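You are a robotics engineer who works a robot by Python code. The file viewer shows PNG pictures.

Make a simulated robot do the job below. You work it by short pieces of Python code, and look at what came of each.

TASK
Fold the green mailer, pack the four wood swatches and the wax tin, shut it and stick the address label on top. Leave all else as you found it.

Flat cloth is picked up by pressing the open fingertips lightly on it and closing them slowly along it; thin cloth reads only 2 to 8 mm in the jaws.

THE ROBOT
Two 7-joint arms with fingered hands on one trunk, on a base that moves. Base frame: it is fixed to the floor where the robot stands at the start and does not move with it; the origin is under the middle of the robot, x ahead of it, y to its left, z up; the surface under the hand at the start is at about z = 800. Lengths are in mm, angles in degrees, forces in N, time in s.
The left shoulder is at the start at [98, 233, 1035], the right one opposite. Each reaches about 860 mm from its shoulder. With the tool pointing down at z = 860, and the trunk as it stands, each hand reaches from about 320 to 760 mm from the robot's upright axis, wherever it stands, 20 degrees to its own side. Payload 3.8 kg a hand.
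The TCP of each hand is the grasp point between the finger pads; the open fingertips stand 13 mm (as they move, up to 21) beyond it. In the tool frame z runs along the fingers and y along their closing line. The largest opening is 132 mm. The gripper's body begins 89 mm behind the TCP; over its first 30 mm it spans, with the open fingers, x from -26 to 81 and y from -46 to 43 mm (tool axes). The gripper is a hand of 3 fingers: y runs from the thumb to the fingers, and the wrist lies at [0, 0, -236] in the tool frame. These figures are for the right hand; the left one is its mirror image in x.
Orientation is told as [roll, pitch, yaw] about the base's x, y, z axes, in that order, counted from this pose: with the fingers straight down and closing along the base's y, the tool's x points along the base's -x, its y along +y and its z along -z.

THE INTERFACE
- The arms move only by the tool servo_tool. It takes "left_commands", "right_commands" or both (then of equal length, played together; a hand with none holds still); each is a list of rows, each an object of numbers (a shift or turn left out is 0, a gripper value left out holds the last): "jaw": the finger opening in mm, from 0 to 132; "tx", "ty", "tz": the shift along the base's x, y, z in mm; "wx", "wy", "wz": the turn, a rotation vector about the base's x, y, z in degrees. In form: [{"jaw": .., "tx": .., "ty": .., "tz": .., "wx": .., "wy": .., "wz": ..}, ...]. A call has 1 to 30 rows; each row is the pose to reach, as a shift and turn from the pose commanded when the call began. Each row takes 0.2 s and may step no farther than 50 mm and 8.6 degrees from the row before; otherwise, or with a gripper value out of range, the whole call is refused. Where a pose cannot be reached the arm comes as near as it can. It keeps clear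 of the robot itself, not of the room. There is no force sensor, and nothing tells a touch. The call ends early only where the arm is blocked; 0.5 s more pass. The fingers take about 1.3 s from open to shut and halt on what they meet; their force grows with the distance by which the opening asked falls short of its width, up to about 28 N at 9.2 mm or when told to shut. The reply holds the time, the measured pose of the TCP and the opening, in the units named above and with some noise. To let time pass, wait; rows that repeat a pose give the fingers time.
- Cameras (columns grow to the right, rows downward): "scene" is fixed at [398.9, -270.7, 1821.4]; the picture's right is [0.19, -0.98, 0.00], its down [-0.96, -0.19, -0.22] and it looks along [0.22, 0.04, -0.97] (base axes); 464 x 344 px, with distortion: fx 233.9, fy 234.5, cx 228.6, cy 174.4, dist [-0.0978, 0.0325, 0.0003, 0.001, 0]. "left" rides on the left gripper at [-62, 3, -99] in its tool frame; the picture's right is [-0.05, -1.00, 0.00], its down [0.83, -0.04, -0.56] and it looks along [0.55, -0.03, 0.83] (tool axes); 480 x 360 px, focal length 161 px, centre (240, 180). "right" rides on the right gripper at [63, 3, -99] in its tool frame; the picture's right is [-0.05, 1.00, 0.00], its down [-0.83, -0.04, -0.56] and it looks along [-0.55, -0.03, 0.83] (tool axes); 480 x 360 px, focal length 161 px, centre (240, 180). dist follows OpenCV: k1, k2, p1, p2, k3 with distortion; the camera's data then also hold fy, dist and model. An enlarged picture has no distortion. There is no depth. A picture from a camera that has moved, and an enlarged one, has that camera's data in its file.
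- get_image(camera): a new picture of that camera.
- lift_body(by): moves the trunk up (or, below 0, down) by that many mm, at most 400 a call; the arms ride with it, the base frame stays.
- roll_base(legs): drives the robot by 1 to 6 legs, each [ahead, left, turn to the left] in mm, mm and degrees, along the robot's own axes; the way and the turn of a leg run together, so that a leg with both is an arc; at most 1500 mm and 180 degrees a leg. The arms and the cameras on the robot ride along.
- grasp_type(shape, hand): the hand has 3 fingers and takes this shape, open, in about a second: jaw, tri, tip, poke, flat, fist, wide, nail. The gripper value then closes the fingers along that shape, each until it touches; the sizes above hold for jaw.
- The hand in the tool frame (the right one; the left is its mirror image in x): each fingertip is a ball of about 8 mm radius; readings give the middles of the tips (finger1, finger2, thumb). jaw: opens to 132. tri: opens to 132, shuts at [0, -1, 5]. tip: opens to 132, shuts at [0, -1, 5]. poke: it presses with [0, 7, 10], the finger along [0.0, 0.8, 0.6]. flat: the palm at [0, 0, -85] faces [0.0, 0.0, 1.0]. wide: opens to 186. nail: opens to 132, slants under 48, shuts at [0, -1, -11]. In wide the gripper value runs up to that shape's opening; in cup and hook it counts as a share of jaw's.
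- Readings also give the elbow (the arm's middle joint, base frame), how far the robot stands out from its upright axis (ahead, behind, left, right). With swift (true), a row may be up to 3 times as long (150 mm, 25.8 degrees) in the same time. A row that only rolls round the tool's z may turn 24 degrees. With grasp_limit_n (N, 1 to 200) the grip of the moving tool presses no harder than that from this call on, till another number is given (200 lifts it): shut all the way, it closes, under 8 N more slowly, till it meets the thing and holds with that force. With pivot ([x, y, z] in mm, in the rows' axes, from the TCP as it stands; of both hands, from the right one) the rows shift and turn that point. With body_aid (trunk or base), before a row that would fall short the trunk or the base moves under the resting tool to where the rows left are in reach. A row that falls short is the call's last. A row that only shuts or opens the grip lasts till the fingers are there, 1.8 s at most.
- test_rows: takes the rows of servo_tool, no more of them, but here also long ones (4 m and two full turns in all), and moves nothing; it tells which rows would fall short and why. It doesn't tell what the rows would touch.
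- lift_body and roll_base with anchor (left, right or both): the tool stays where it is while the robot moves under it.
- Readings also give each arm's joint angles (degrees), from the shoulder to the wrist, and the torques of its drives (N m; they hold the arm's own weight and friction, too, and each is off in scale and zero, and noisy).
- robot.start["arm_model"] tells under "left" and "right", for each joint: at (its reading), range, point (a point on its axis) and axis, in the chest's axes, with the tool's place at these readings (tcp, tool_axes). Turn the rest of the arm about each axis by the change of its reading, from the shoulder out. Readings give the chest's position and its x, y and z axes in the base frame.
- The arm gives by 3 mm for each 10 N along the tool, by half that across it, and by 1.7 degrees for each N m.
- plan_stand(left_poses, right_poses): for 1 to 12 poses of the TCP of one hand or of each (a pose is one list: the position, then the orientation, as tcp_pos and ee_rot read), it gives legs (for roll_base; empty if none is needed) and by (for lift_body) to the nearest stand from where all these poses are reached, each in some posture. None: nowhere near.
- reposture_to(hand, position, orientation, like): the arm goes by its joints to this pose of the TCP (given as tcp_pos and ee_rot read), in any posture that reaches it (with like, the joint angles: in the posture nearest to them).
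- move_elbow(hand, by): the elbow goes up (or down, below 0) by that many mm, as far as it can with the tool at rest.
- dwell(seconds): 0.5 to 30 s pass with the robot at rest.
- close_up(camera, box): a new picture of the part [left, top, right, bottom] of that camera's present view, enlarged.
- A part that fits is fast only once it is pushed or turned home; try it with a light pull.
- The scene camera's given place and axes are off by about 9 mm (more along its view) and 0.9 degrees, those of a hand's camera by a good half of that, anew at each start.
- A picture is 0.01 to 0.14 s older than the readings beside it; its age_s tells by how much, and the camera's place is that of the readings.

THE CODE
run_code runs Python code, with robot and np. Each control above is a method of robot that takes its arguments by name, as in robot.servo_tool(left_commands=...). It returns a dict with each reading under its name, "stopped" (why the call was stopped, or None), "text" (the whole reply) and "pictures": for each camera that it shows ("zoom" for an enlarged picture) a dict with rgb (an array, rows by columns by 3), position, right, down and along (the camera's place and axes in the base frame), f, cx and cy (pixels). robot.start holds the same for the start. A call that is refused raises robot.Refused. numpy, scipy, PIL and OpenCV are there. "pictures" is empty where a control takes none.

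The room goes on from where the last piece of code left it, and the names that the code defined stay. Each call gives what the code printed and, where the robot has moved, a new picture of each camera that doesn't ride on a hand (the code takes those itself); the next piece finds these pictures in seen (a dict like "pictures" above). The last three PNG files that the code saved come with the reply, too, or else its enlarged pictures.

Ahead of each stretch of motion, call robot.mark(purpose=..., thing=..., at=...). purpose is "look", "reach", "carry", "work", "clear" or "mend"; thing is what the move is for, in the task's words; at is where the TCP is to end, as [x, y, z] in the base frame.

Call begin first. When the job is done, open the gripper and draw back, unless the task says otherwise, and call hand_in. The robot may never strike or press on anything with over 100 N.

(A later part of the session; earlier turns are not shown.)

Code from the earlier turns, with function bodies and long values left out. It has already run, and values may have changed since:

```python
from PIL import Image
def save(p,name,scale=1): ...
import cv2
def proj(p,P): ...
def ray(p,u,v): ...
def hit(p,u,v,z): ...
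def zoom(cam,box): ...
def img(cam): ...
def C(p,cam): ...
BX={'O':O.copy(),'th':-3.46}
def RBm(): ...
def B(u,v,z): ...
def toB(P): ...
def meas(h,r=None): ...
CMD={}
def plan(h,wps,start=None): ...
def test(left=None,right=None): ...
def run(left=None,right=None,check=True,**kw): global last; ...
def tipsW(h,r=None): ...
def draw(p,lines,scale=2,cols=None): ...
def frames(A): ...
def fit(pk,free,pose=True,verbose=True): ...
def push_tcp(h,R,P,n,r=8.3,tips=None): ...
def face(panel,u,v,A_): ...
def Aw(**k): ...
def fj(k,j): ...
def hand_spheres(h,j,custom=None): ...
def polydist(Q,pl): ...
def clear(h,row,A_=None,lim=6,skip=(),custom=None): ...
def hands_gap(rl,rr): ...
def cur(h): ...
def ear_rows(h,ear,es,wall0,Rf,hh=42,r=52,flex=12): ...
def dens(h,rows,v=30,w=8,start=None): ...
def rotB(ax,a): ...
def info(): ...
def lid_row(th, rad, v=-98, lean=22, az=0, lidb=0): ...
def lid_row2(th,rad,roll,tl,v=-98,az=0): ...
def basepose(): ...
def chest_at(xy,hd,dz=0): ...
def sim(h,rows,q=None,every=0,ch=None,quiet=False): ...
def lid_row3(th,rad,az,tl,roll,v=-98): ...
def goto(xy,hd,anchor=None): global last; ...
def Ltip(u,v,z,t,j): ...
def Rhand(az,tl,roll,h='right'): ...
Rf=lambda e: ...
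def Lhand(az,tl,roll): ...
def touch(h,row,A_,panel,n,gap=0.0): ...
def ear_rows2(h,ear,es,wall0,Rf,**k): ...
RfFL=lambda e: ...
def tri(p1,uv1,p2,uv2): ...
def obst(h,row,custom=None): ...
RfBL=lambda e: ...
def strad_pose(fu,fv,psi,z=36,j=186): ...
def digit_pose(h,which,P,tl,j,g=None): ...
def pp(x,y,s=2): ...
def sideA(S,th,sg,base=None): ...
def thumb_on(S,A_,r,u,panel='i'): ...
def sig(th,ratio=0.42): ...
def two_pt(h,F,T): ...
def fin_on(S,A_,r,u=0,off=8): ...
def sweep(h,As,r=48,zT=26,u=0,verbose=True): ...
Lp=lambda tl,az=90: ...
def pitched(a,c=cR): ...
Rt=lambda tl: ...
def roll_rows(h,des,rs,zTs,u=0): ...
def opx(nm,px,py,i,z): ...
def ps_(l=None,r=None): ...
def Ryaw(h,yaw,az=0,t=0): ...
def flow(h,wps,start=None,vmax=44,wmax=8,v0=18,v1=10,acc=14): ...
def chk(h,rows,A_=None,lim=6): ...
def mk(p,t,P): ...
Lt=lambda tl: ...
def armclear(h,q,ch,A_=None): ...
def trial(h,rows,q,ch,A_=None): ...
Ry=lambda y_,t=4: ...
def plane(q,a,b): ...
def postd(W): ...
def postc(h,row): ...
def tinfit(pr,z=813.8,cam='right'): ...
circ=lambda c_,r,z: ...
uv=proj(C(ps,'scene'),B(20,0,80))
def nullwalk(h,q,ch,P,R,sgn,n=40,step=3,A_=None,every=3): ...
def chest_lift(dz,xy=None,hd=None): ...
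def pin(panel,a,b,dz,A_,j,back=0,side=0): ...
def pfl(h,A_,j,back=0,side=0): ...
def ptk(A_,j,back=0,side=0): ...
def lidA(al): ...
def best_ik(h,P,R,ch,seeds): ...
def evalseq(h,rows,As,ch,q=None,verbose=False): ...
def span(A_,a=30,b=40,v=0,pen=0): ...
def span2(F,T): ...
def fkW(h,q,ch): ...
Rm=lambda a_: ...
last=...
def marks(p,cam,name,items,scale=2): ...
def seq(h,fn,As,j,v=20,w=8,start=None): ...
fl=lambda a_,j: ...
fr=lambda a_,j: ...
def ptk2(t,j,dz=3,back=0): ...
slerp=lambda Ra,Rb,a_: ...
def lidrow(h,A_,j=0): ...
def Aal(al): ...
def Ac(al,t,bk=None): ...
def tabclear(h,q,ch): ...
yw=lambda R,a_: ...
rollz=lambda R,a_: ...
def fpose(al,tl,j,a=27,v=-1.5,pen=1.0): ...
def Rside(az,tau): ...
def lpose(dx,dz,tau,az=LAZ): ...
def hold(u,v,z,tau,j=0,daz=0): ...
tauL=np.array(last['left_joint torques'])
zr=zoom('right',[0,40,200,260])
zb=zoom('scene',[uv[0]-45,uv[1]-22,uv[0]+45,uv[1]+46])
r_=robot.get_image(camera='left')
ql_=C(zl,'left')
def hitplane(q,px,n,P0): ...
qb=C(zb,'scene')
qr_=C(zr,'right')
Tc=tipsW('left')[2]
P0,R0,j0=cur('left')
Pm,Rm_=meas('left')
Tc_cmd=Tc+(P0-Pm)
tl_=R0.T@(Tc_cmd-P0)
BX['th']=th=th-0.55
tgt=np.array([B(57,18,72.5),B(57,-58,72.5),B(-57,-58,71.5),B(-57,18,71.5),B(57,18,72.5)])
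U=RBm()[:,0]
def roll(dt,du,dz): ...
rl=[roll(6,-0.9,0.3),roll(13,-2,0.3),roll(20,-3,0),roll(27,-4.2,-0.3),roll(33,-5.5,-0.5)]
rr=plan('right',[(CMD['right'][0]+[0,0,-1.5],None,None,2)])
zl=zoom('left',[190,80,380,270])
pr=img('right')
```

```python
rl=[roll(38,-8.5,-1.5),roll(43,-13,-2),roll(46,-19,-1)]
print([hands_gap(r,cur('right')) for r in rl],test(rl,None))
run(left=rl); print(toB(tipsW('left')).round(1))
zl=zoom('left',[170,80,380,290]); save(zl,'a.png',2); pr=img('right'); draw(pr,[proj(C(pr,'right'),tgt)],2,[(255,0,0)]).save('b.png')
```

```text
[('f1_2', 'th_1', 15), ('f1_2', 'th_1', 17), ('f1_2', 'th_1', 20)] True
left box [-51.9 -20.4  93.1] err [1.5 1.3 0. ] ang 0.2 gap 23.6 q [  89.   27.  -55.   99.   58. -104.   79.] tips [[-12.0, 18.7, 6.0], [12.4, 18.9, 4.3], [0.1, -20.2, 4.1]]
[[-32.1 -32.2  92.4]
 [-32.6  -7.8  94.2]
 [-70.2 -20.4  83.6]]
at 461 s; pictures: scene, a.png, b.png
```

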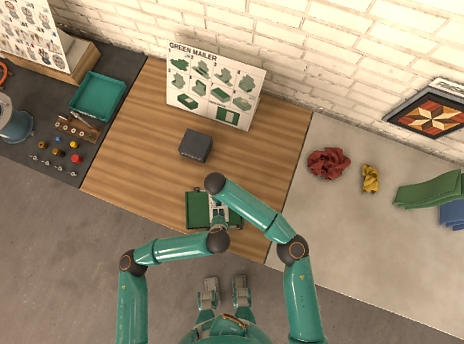

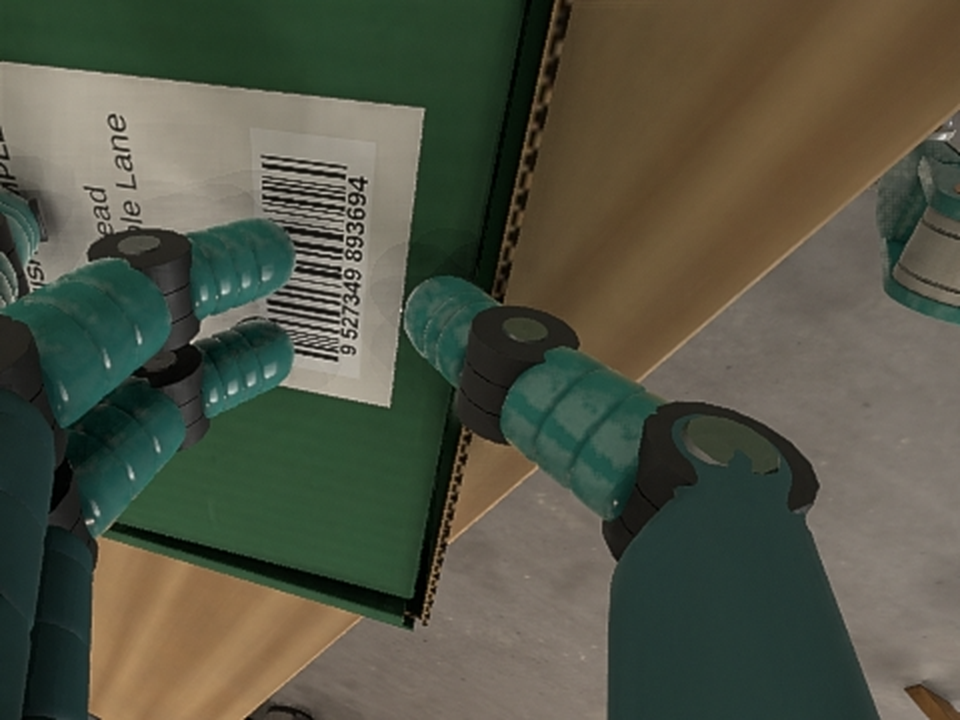

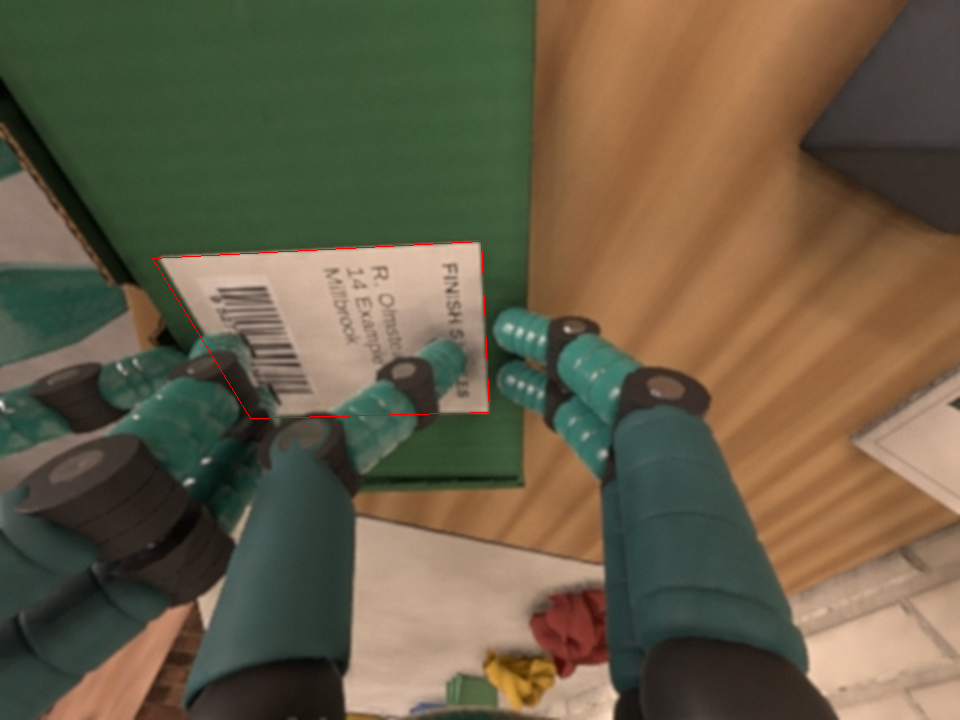

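```python
def spanL(F,T,v=-20):
    F=B(F[0],v,F[1]); T=B(T[0],v,T[1]); d=np.linalg.norm(F-T); js=np.linspace(0,132,133); sp=[np.linalg.norm(fj('f',j)[2]-fj('t',j)[2]) for j in js]; j=float(np.interp(d,sp,js))
    a_=fj('f',j)[2]-fj('t',j)[2]; e=toB(F)-toB(T); tl=np.degrees(np.arctan2(e[2],e[0])+np.arctan2(a_[1],a_[0]))
    R=Rside(th,90-tl); t=fj('f',j)[2]; return (F-R@np.array([0,t[0],t[1]]),R,j)
ks=[((-39,94),(-87,85)),((-42,90),(-96,75)),((-43,84),(-97,63)),((-44,79.5),(-94,57)),((-44,77),(-90,55)),((-44,77),(-86,55)),((-44,77),(-82,55))]
rl=[spanL(*k) for k in ks]; print([(toB(r[0]).round(0).tolist(),round(r[2]),round(90-np.degrees(np.arcsin(-r[1][2,2])))) for r in rl]); print([hands_gap(r,cur('right'))[2] for r in rl])
rl=dens('left',rl,v=20,w=8.4)
mk('work','press the label and the front wall',rl[-1][0]); run(left=rl); print(toB(tipsW('left')).round(1),toB(tipsW('right')).round(1))
zl=zoom('left',[150,40,380,290]); save(zl,'a.png',2); pr=img('right'); draw(pr,[proj(C(pr,'right'),tgt)],2,[(255,0,0)]).save('b.png')
zb=zoom('scene',[uv[0]-45,uv[1]-22,uv[0]+45,uv[1]+46]); draw(zb,[proj(C(zb,'scene'),tgt)],2,[(255,0,0)]).save('c.png')
```

```text
[([-63.0, -20.0, 94.0], 33, 12), ([-70.0, -20.0, 87.0], 40, 17), ([-71.0, -20.0, 78.0], 42, 23), ([-70.0, -20.0, 72.0], 39, 26), ([-68.0, -20.0, 70.0], 35, 27), ([-67.0, -20.0, 70.0], 31, 29), ([-65.0, -20.0, 70.0], 28, 32)]
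[24, 30, 34, 37, 38, 39, 40]
left box [-66.9 -19.8  70.6] err [-2.1  0.2  0.6] ang 0.3 gap 29.7 q [  89.   31.  -67.  113.   44. -100.   92.] tips [[-11.9, 20.5, 4.2], [12.4, 19.8, 3.4], [-0.3, -21.6, 3.2]]
[[-47.2 -31.7  77.7]
 [-48.2  -7.4  78. ]
 [-83.6 -20.1  56.6]] [[ 68.3  -9.9  83.1]
 [ 69.2 -34.3  83. ]
 [ 40.6 -22.7  84.3]]
at 463 s; pictures: scene, a.png, b.png, c.png
```

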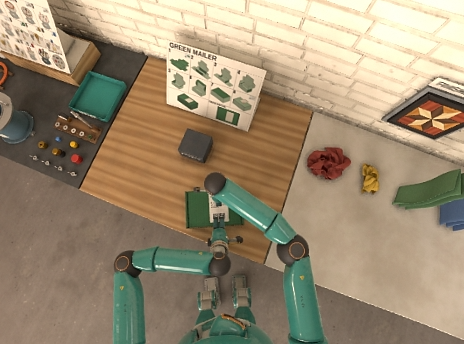

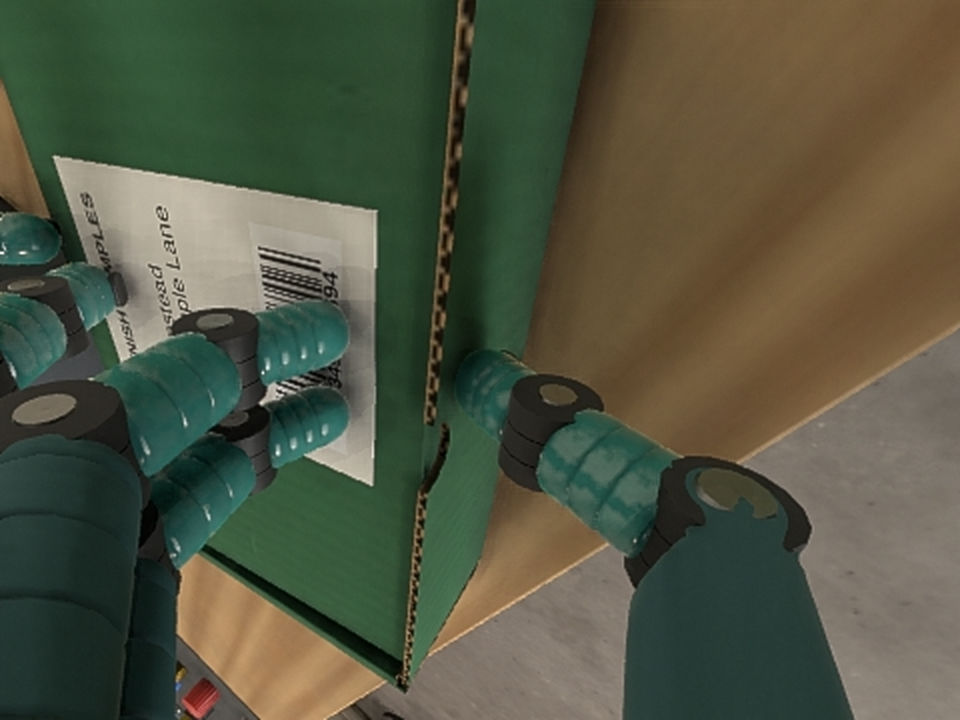

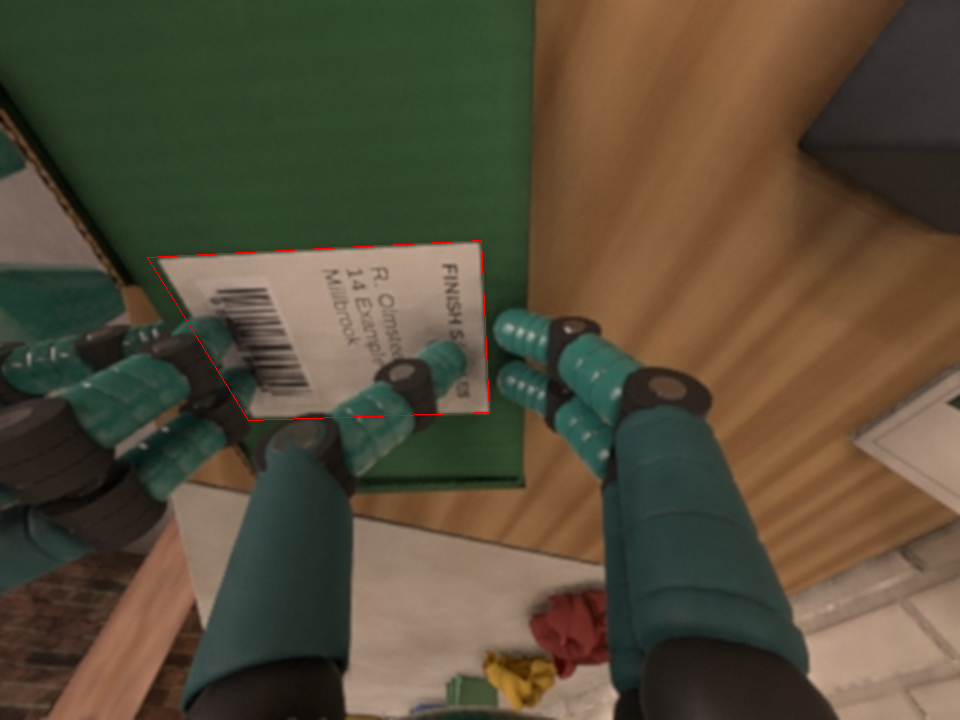

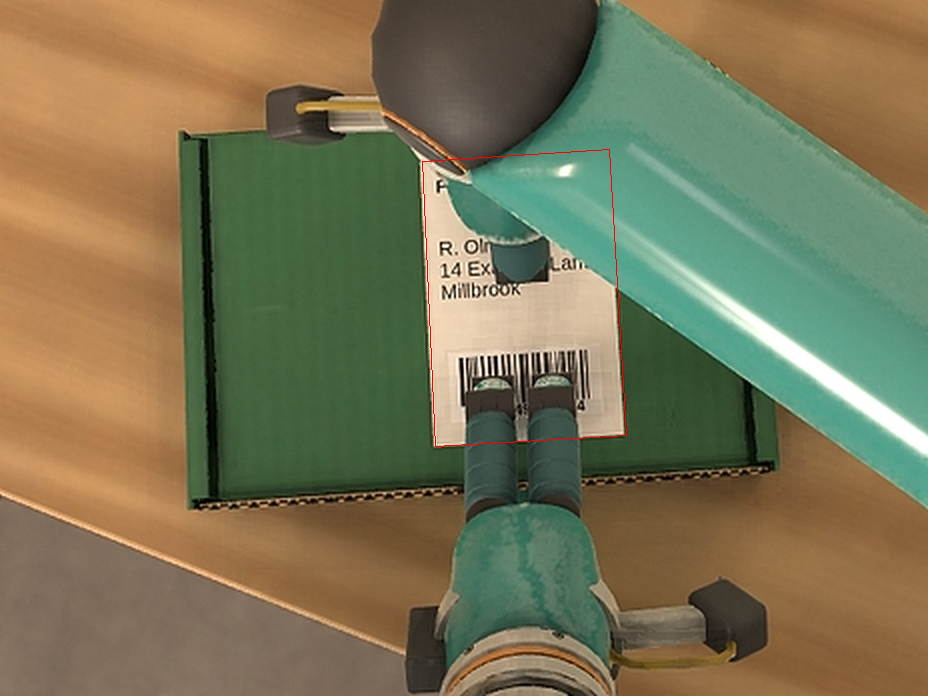

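```python
P0,R0,j0=cur('left'); RLe=Rside(th-10,72)
l1=[(P0+U*-3+[0,0,4],R0,40)]
l2=flow('left',[(P0+U*-8+[0,0,34],R0,42),(B(-92,70,142),slerp(R0,RLe,0.5),42),(B(-105,190,165),RLe,42)],start=l1[-1],vmax=40,v0=14,v1=12)
chk('left',l2,Aw(),lim=5)
def press(u,z,tl,j,v=-20.5): return (B(u,v,z),Ryaw('right',th-90,th,tl),j)
r1=[cur('right')]*2+[press(54,90,0,10),press(48,96,1,10),press(30,97,3,10),press(12,95,4.5,10),press(2,90,5,10),press(0,85,5,10),press(0,80.8,5,10)]
L=l1+l2; L+= [L[-1]]*(len(r1)-len(L)); print(len(L),len(r1),[hands_gap(a_,b_)[2] for a_,b_ in zip(L,r1)])
mk('reach','address label (smooth it)',r1[-1][0]); run(left=L,right=r1); print(toB(tipsW('right')).round(1))
pr=img('right'); draw(pr,[proj(C(pr,'right'),tgt)],2,[(255,0,0)]).save('b.png')
```

```text
10 9 [37, 36, 41, 43, 53, 51, 60, 86, 106]
left box [-105.9  189.7  163.4] err [-0.9 -0.3 -1.6] ang 0.2 gap 42.7 q [ 83.  73. -46. 129.  81. -92.  62.] tips [[-11.9, 29.4, 4.7], [12.0, 28.6, 4.6], [0.3, -29.7, 4.0]]
right box [ -2.1 -20.5  85.8] err [-2.1 -0.   5. ] ang 0.3 gap 10.6 q [103.  35. -74.  81.  84. -87.  68.] tips [[12.1, 13.3, 4.9], [-11.6, 13.1, 4.4], [0.3, -12.7, 2.6]]
[[ 11.6  -8.4  82. ]
 [ 11.4 -32.1  82.5]
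 [-14.5 -20.2  82.2]]
at 466 s; pictures: scene, b.png
```

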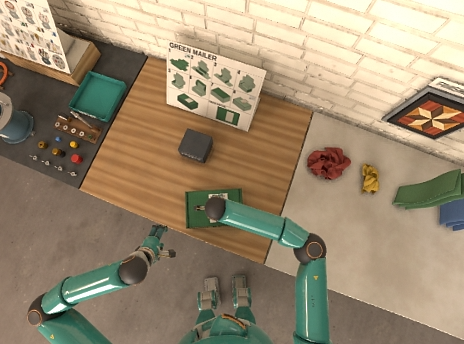

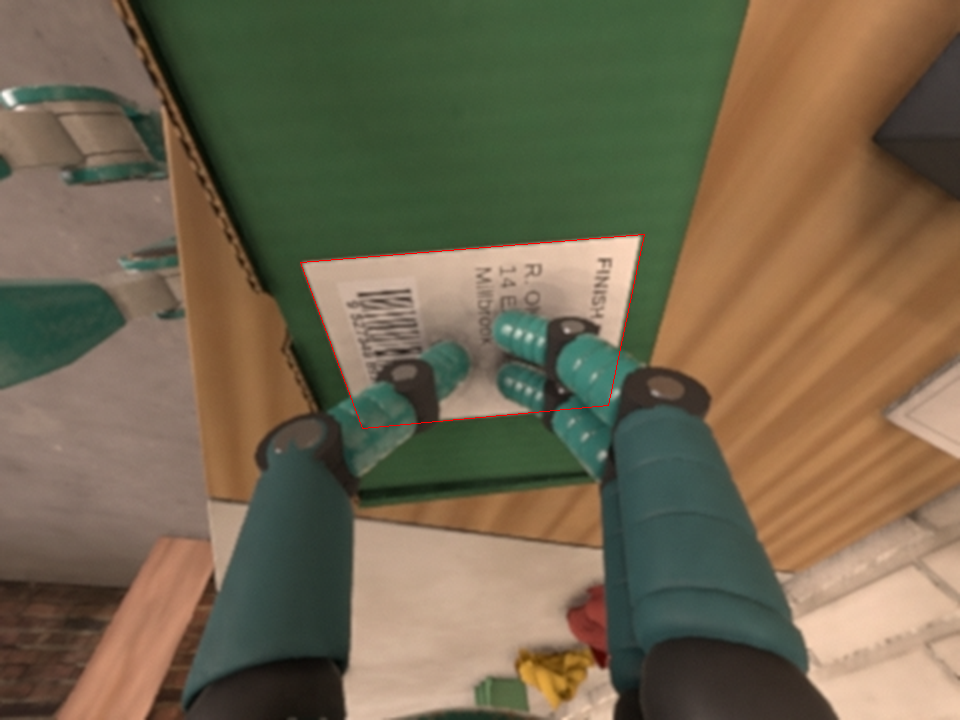

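```python
js=[16,24,33,42,51,60,69,78,85,89]; rr=[press(0.8,81.6,np.interp(j_,[10,89],[4.6,3.0]),j_) for j_ in js]
mk('work','smooth the address label',rr[-1][0]); run(right=rr); print(toB(tipsW('right')).round(1))
pr=img('right'); draw(pr,[proj(C(pr,'right'),tgt)],2,[(255,0,0)]).save('b.png')
```

```text
right box [ -1.4 -20.4  84.4] err [-2.2  0.1  2.8] ang 0.3 gap 93.4 q [103.  35. -73.  78.  86. -88.  67.] tips [[11.8, 54.4, 6.6], [-12.6, 54.0, 5.1], [0.1, -55.2, 4.2]]
[[ 53.3  -8.7  80.4]
 [ 52.7 -33.1  81.8]
 [-56.4 -20.2  77.6]]
at 468 s; pictures: scene, b.png
```

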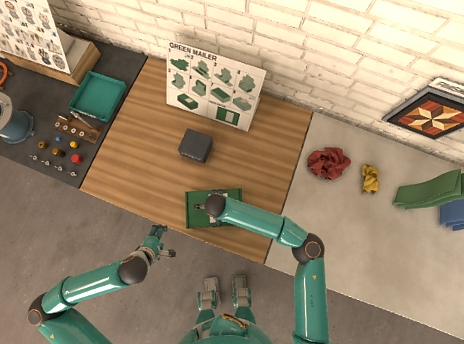

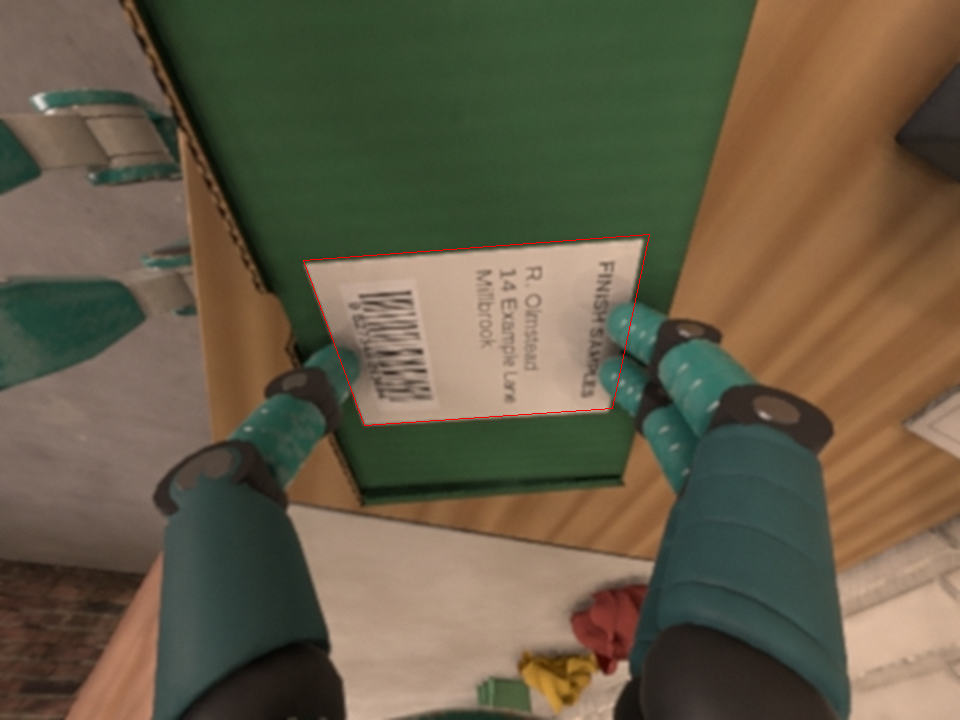

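```python
rr=[press(0,88,3,86),press(-4,94,3.5,66),press(-9,95,4,46),press(-13,93,4.5,28),press(-15,89,4.5,18),press(-15,84,4.5,18),press(-15,80.6,4.5,18)]
mk('work','press the address label',rr[-1][0]); run(right=rr); print(toB(tipsW('right')).round(1))
r2=flow('right',[press(-16,100,4.5,22),(B(-45,-90,140),Ryaw('right',th-82,th,7),34),(B(-90,-215,170),Ryaw('right',th-70,th,10),44)],vmax=40,v0=9,v1=12,acc=12)
chk('right',r2[1:],lim=5); mk('clear','packed mailer',r2[-1][0]); run(right=r2)
zb=zoom('scene',[uv[0]-45,uv[1]-22,uv[0]+45,uv[1]+46]); draw(zb,[proj(C(zb,'scene'),tgt)],2,[(255,0,0)]).save('c.png')
pl=img('left'); save(pl,'a.png',2); pr=img('right'); save(pr,'b.png',2)
```

```text
right box [-16.6 -19.1  85. ] err [-1.6  1.4  4.4] ang 0.5 gap 20.5 q [103.  36. -73.  84.  84. -88.  71.] tips [[11.4, 15.2, 3.9], [-12.5, 14.0, 4.1], [0.2, -18.5, 2.7]]
[[ -1.2  -7.6  82.2]
 [ -2.3 -31.5  81.9]
 [-34.9 -18.9  81. ]]
right box [ -90.9 -217.3  170.8] err [-0.9 -2.3  0.8] ang 0.2 gap 43.9 q [ 98.  77. -64. 122.  92. -88.  49.] tips [[11.9, 29.9, 5.2], [-12.4, 29.4, 4.6], [0.6, -31.5, 3.7]]
at 472 s; pictures: scene, c.png, a.png, b.png
```

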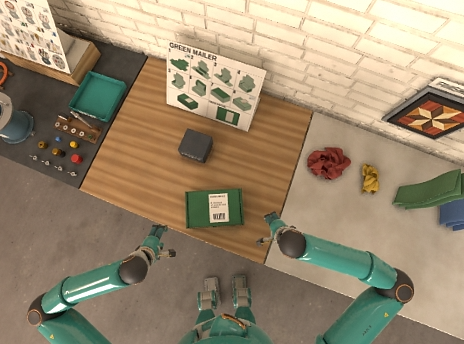

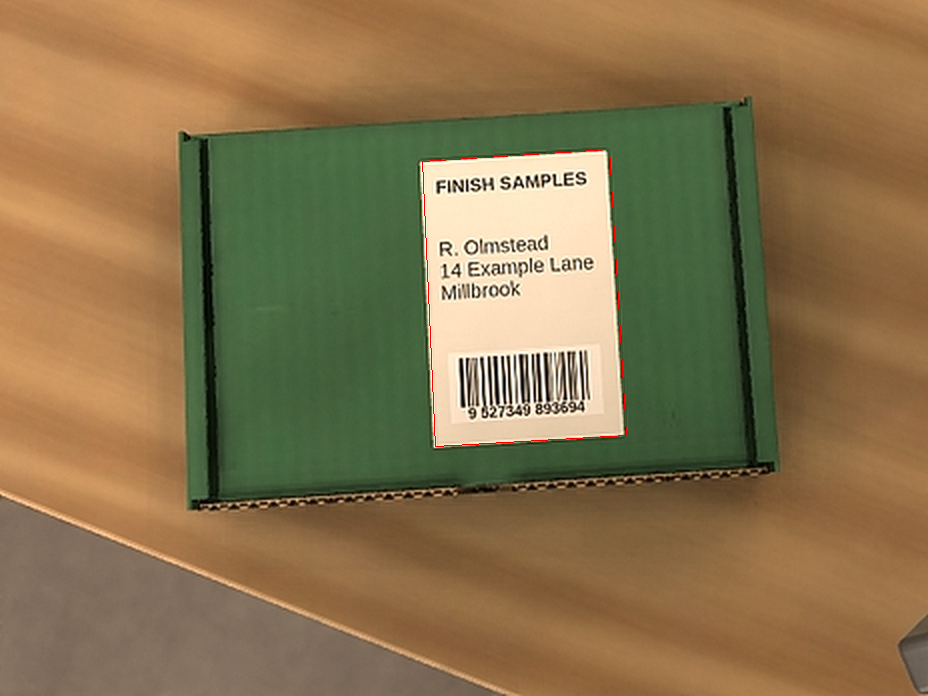

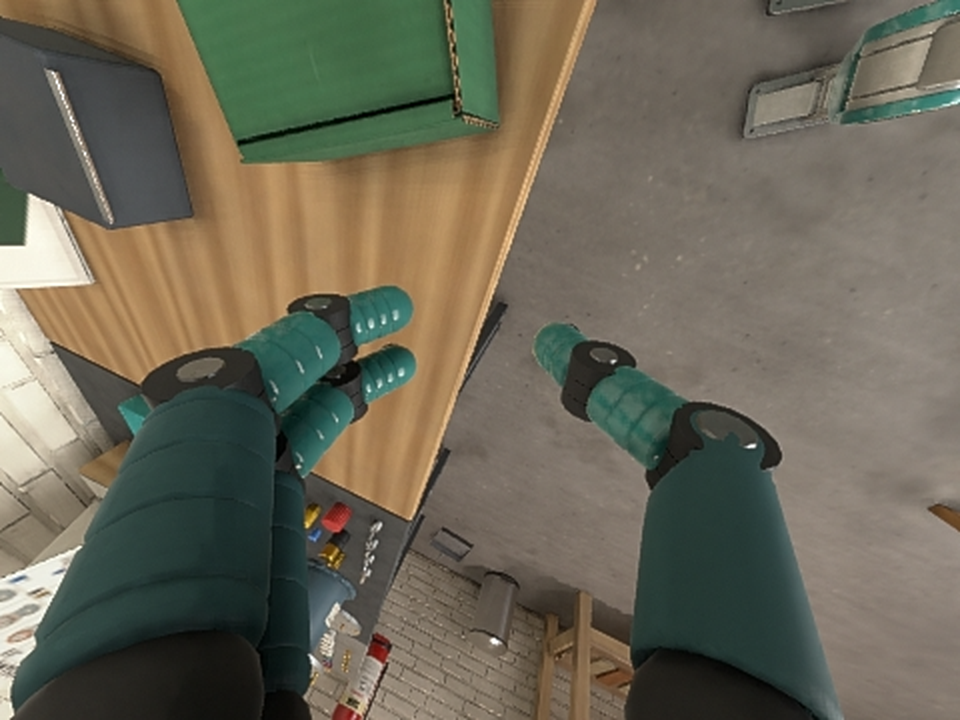

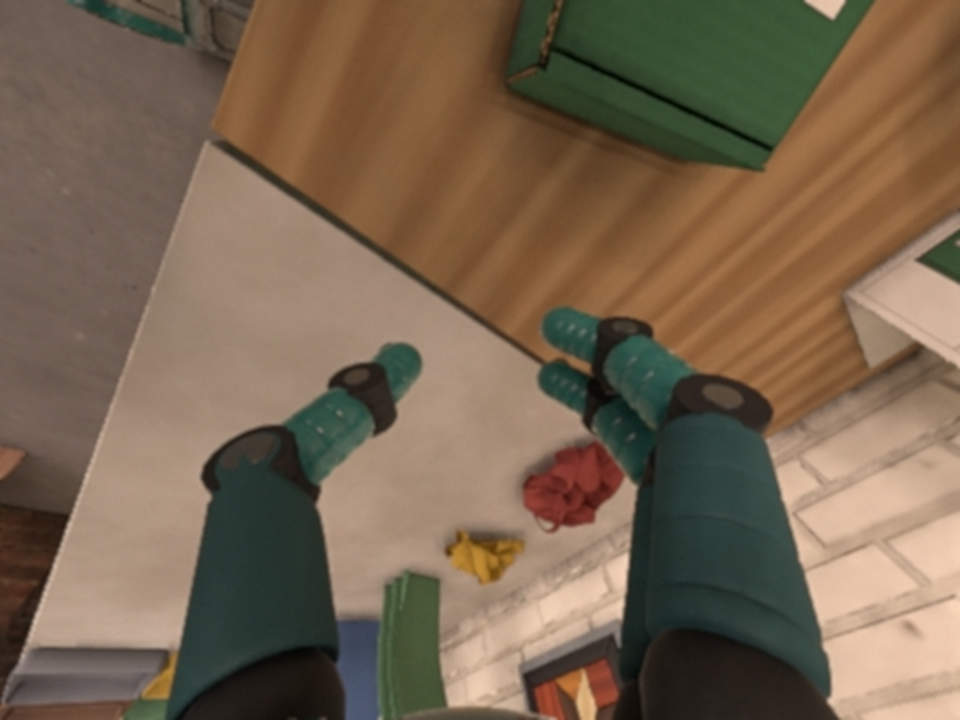

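```python
last=robot.dwell(seconds=3)
zb2=zoom('scene',[uv[0]-45,uv[1]-22,uv[0]+45,uv[1]+46]); print(np.abs(cv2.GaussianBlur(zb2['rgb'],(0,0),1.5).astype(int)-cv2.GaussianBlur(zb['rgb'],(0,0),1.5).astype(int)).max())
s0=robot.start['pictures']['scene']['rgb']; s1=img('scene')['rgb']
Image.fromarray(np.hstack([s0,s1])).resize((1856,688),Image.LANCZOS).save('a.png')
zl=zoom('left',[70,0,270,100]); save(zl,'b.png',2); save(zb2,'c.png',2)
qb=C(zb2,'scene'); lc=np.array([toB(hit(qb,*pp(*x_),875)) for x_ in ((420,160),(607,150),(624,436),(435,446))]); print(lc.round(1),lc.mean(0).round(1))
```

```text
19
[[ 57.5  19.3  71.9]
 [ 57.  -56.9  71.9]
 [-57.3 -56.8  71.9]
 [-56.7  18.3  71.9]] [  0.1 -19.   71.9]
at 475 s; pictures: scene, a.png, b.png, c.png
```

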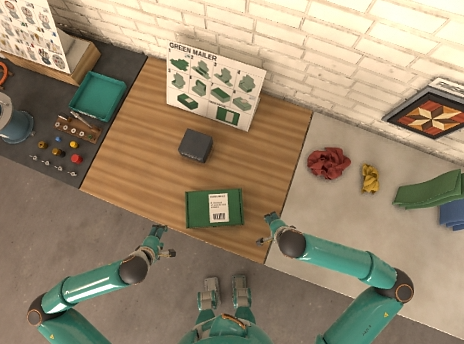

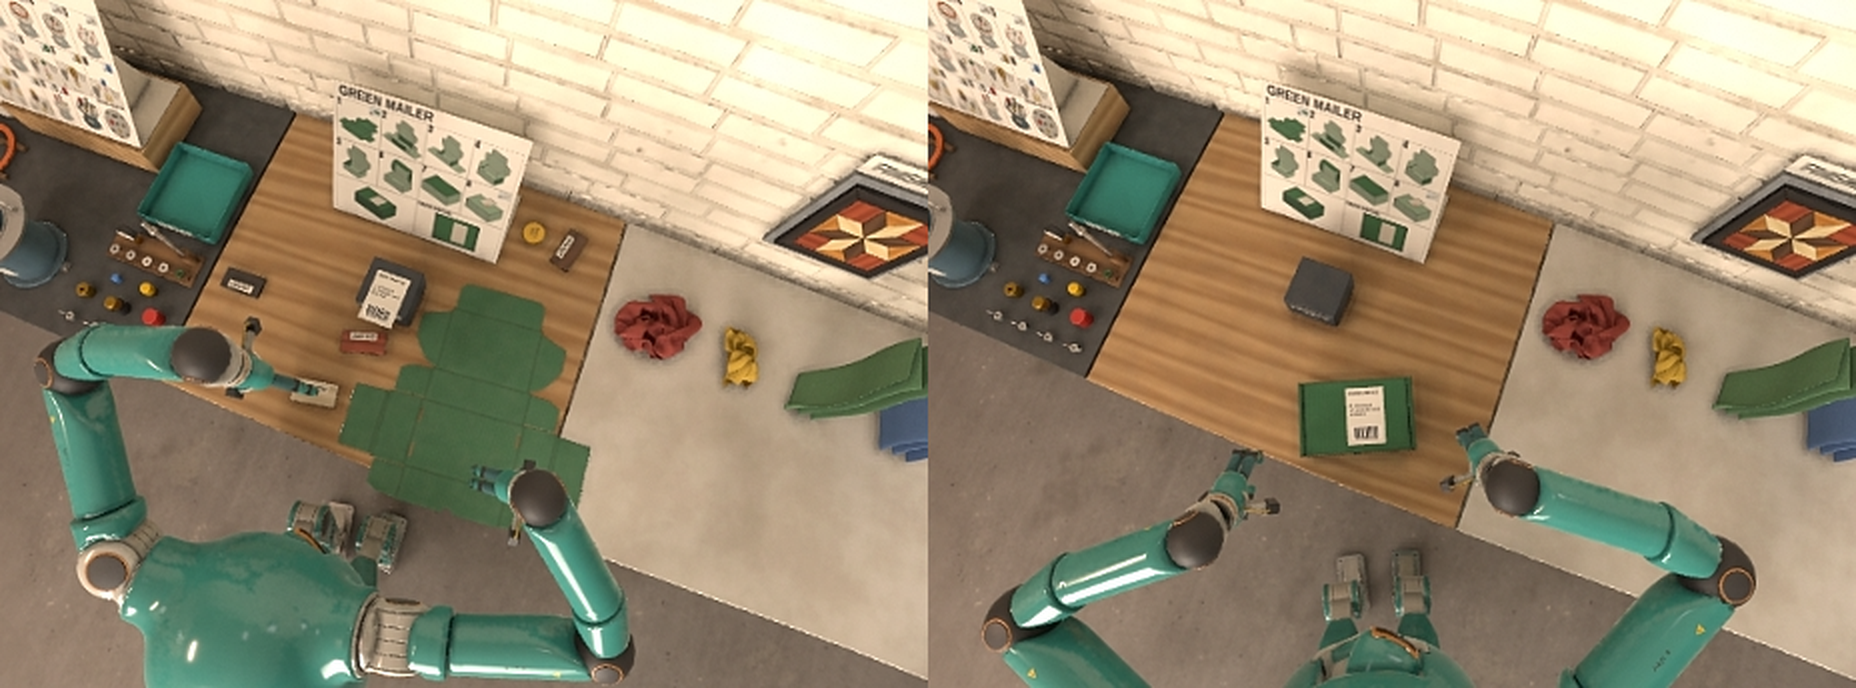

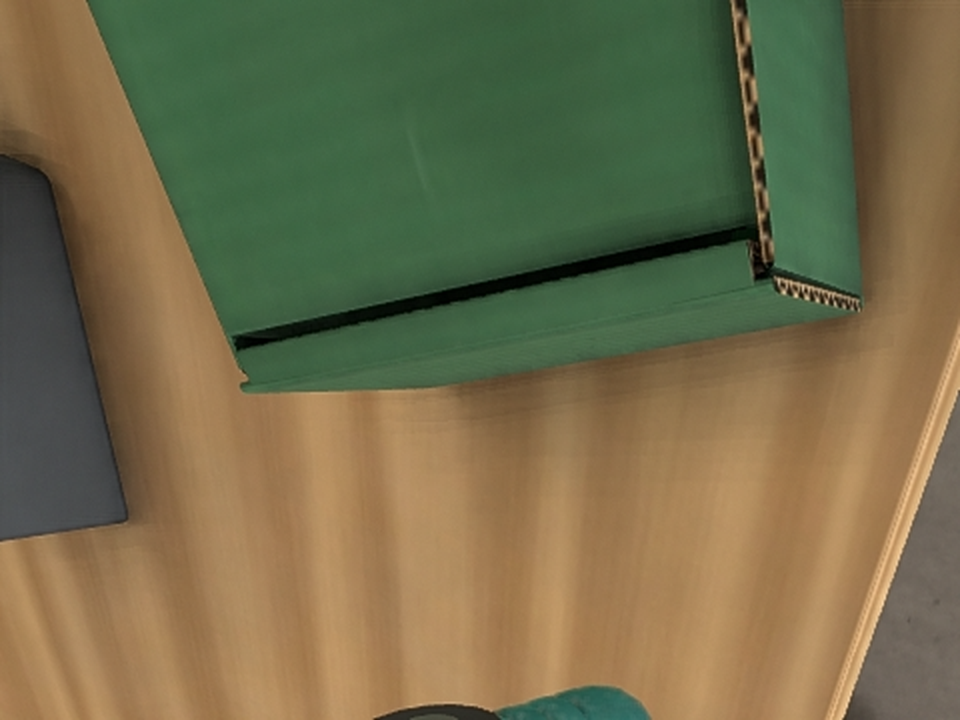

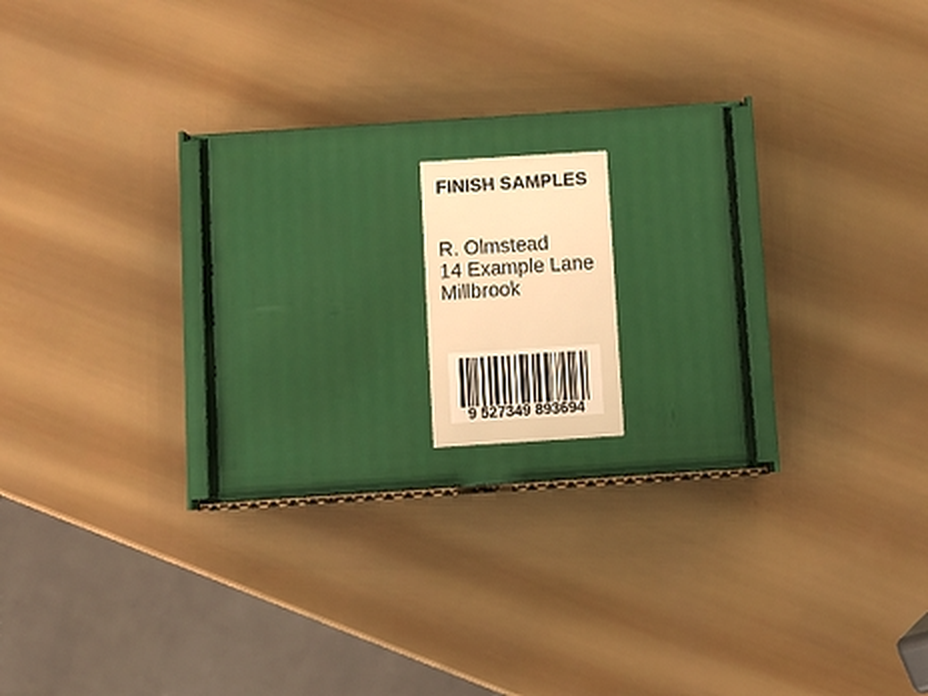

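Request:
hand_in()

```text
Handed in.
```

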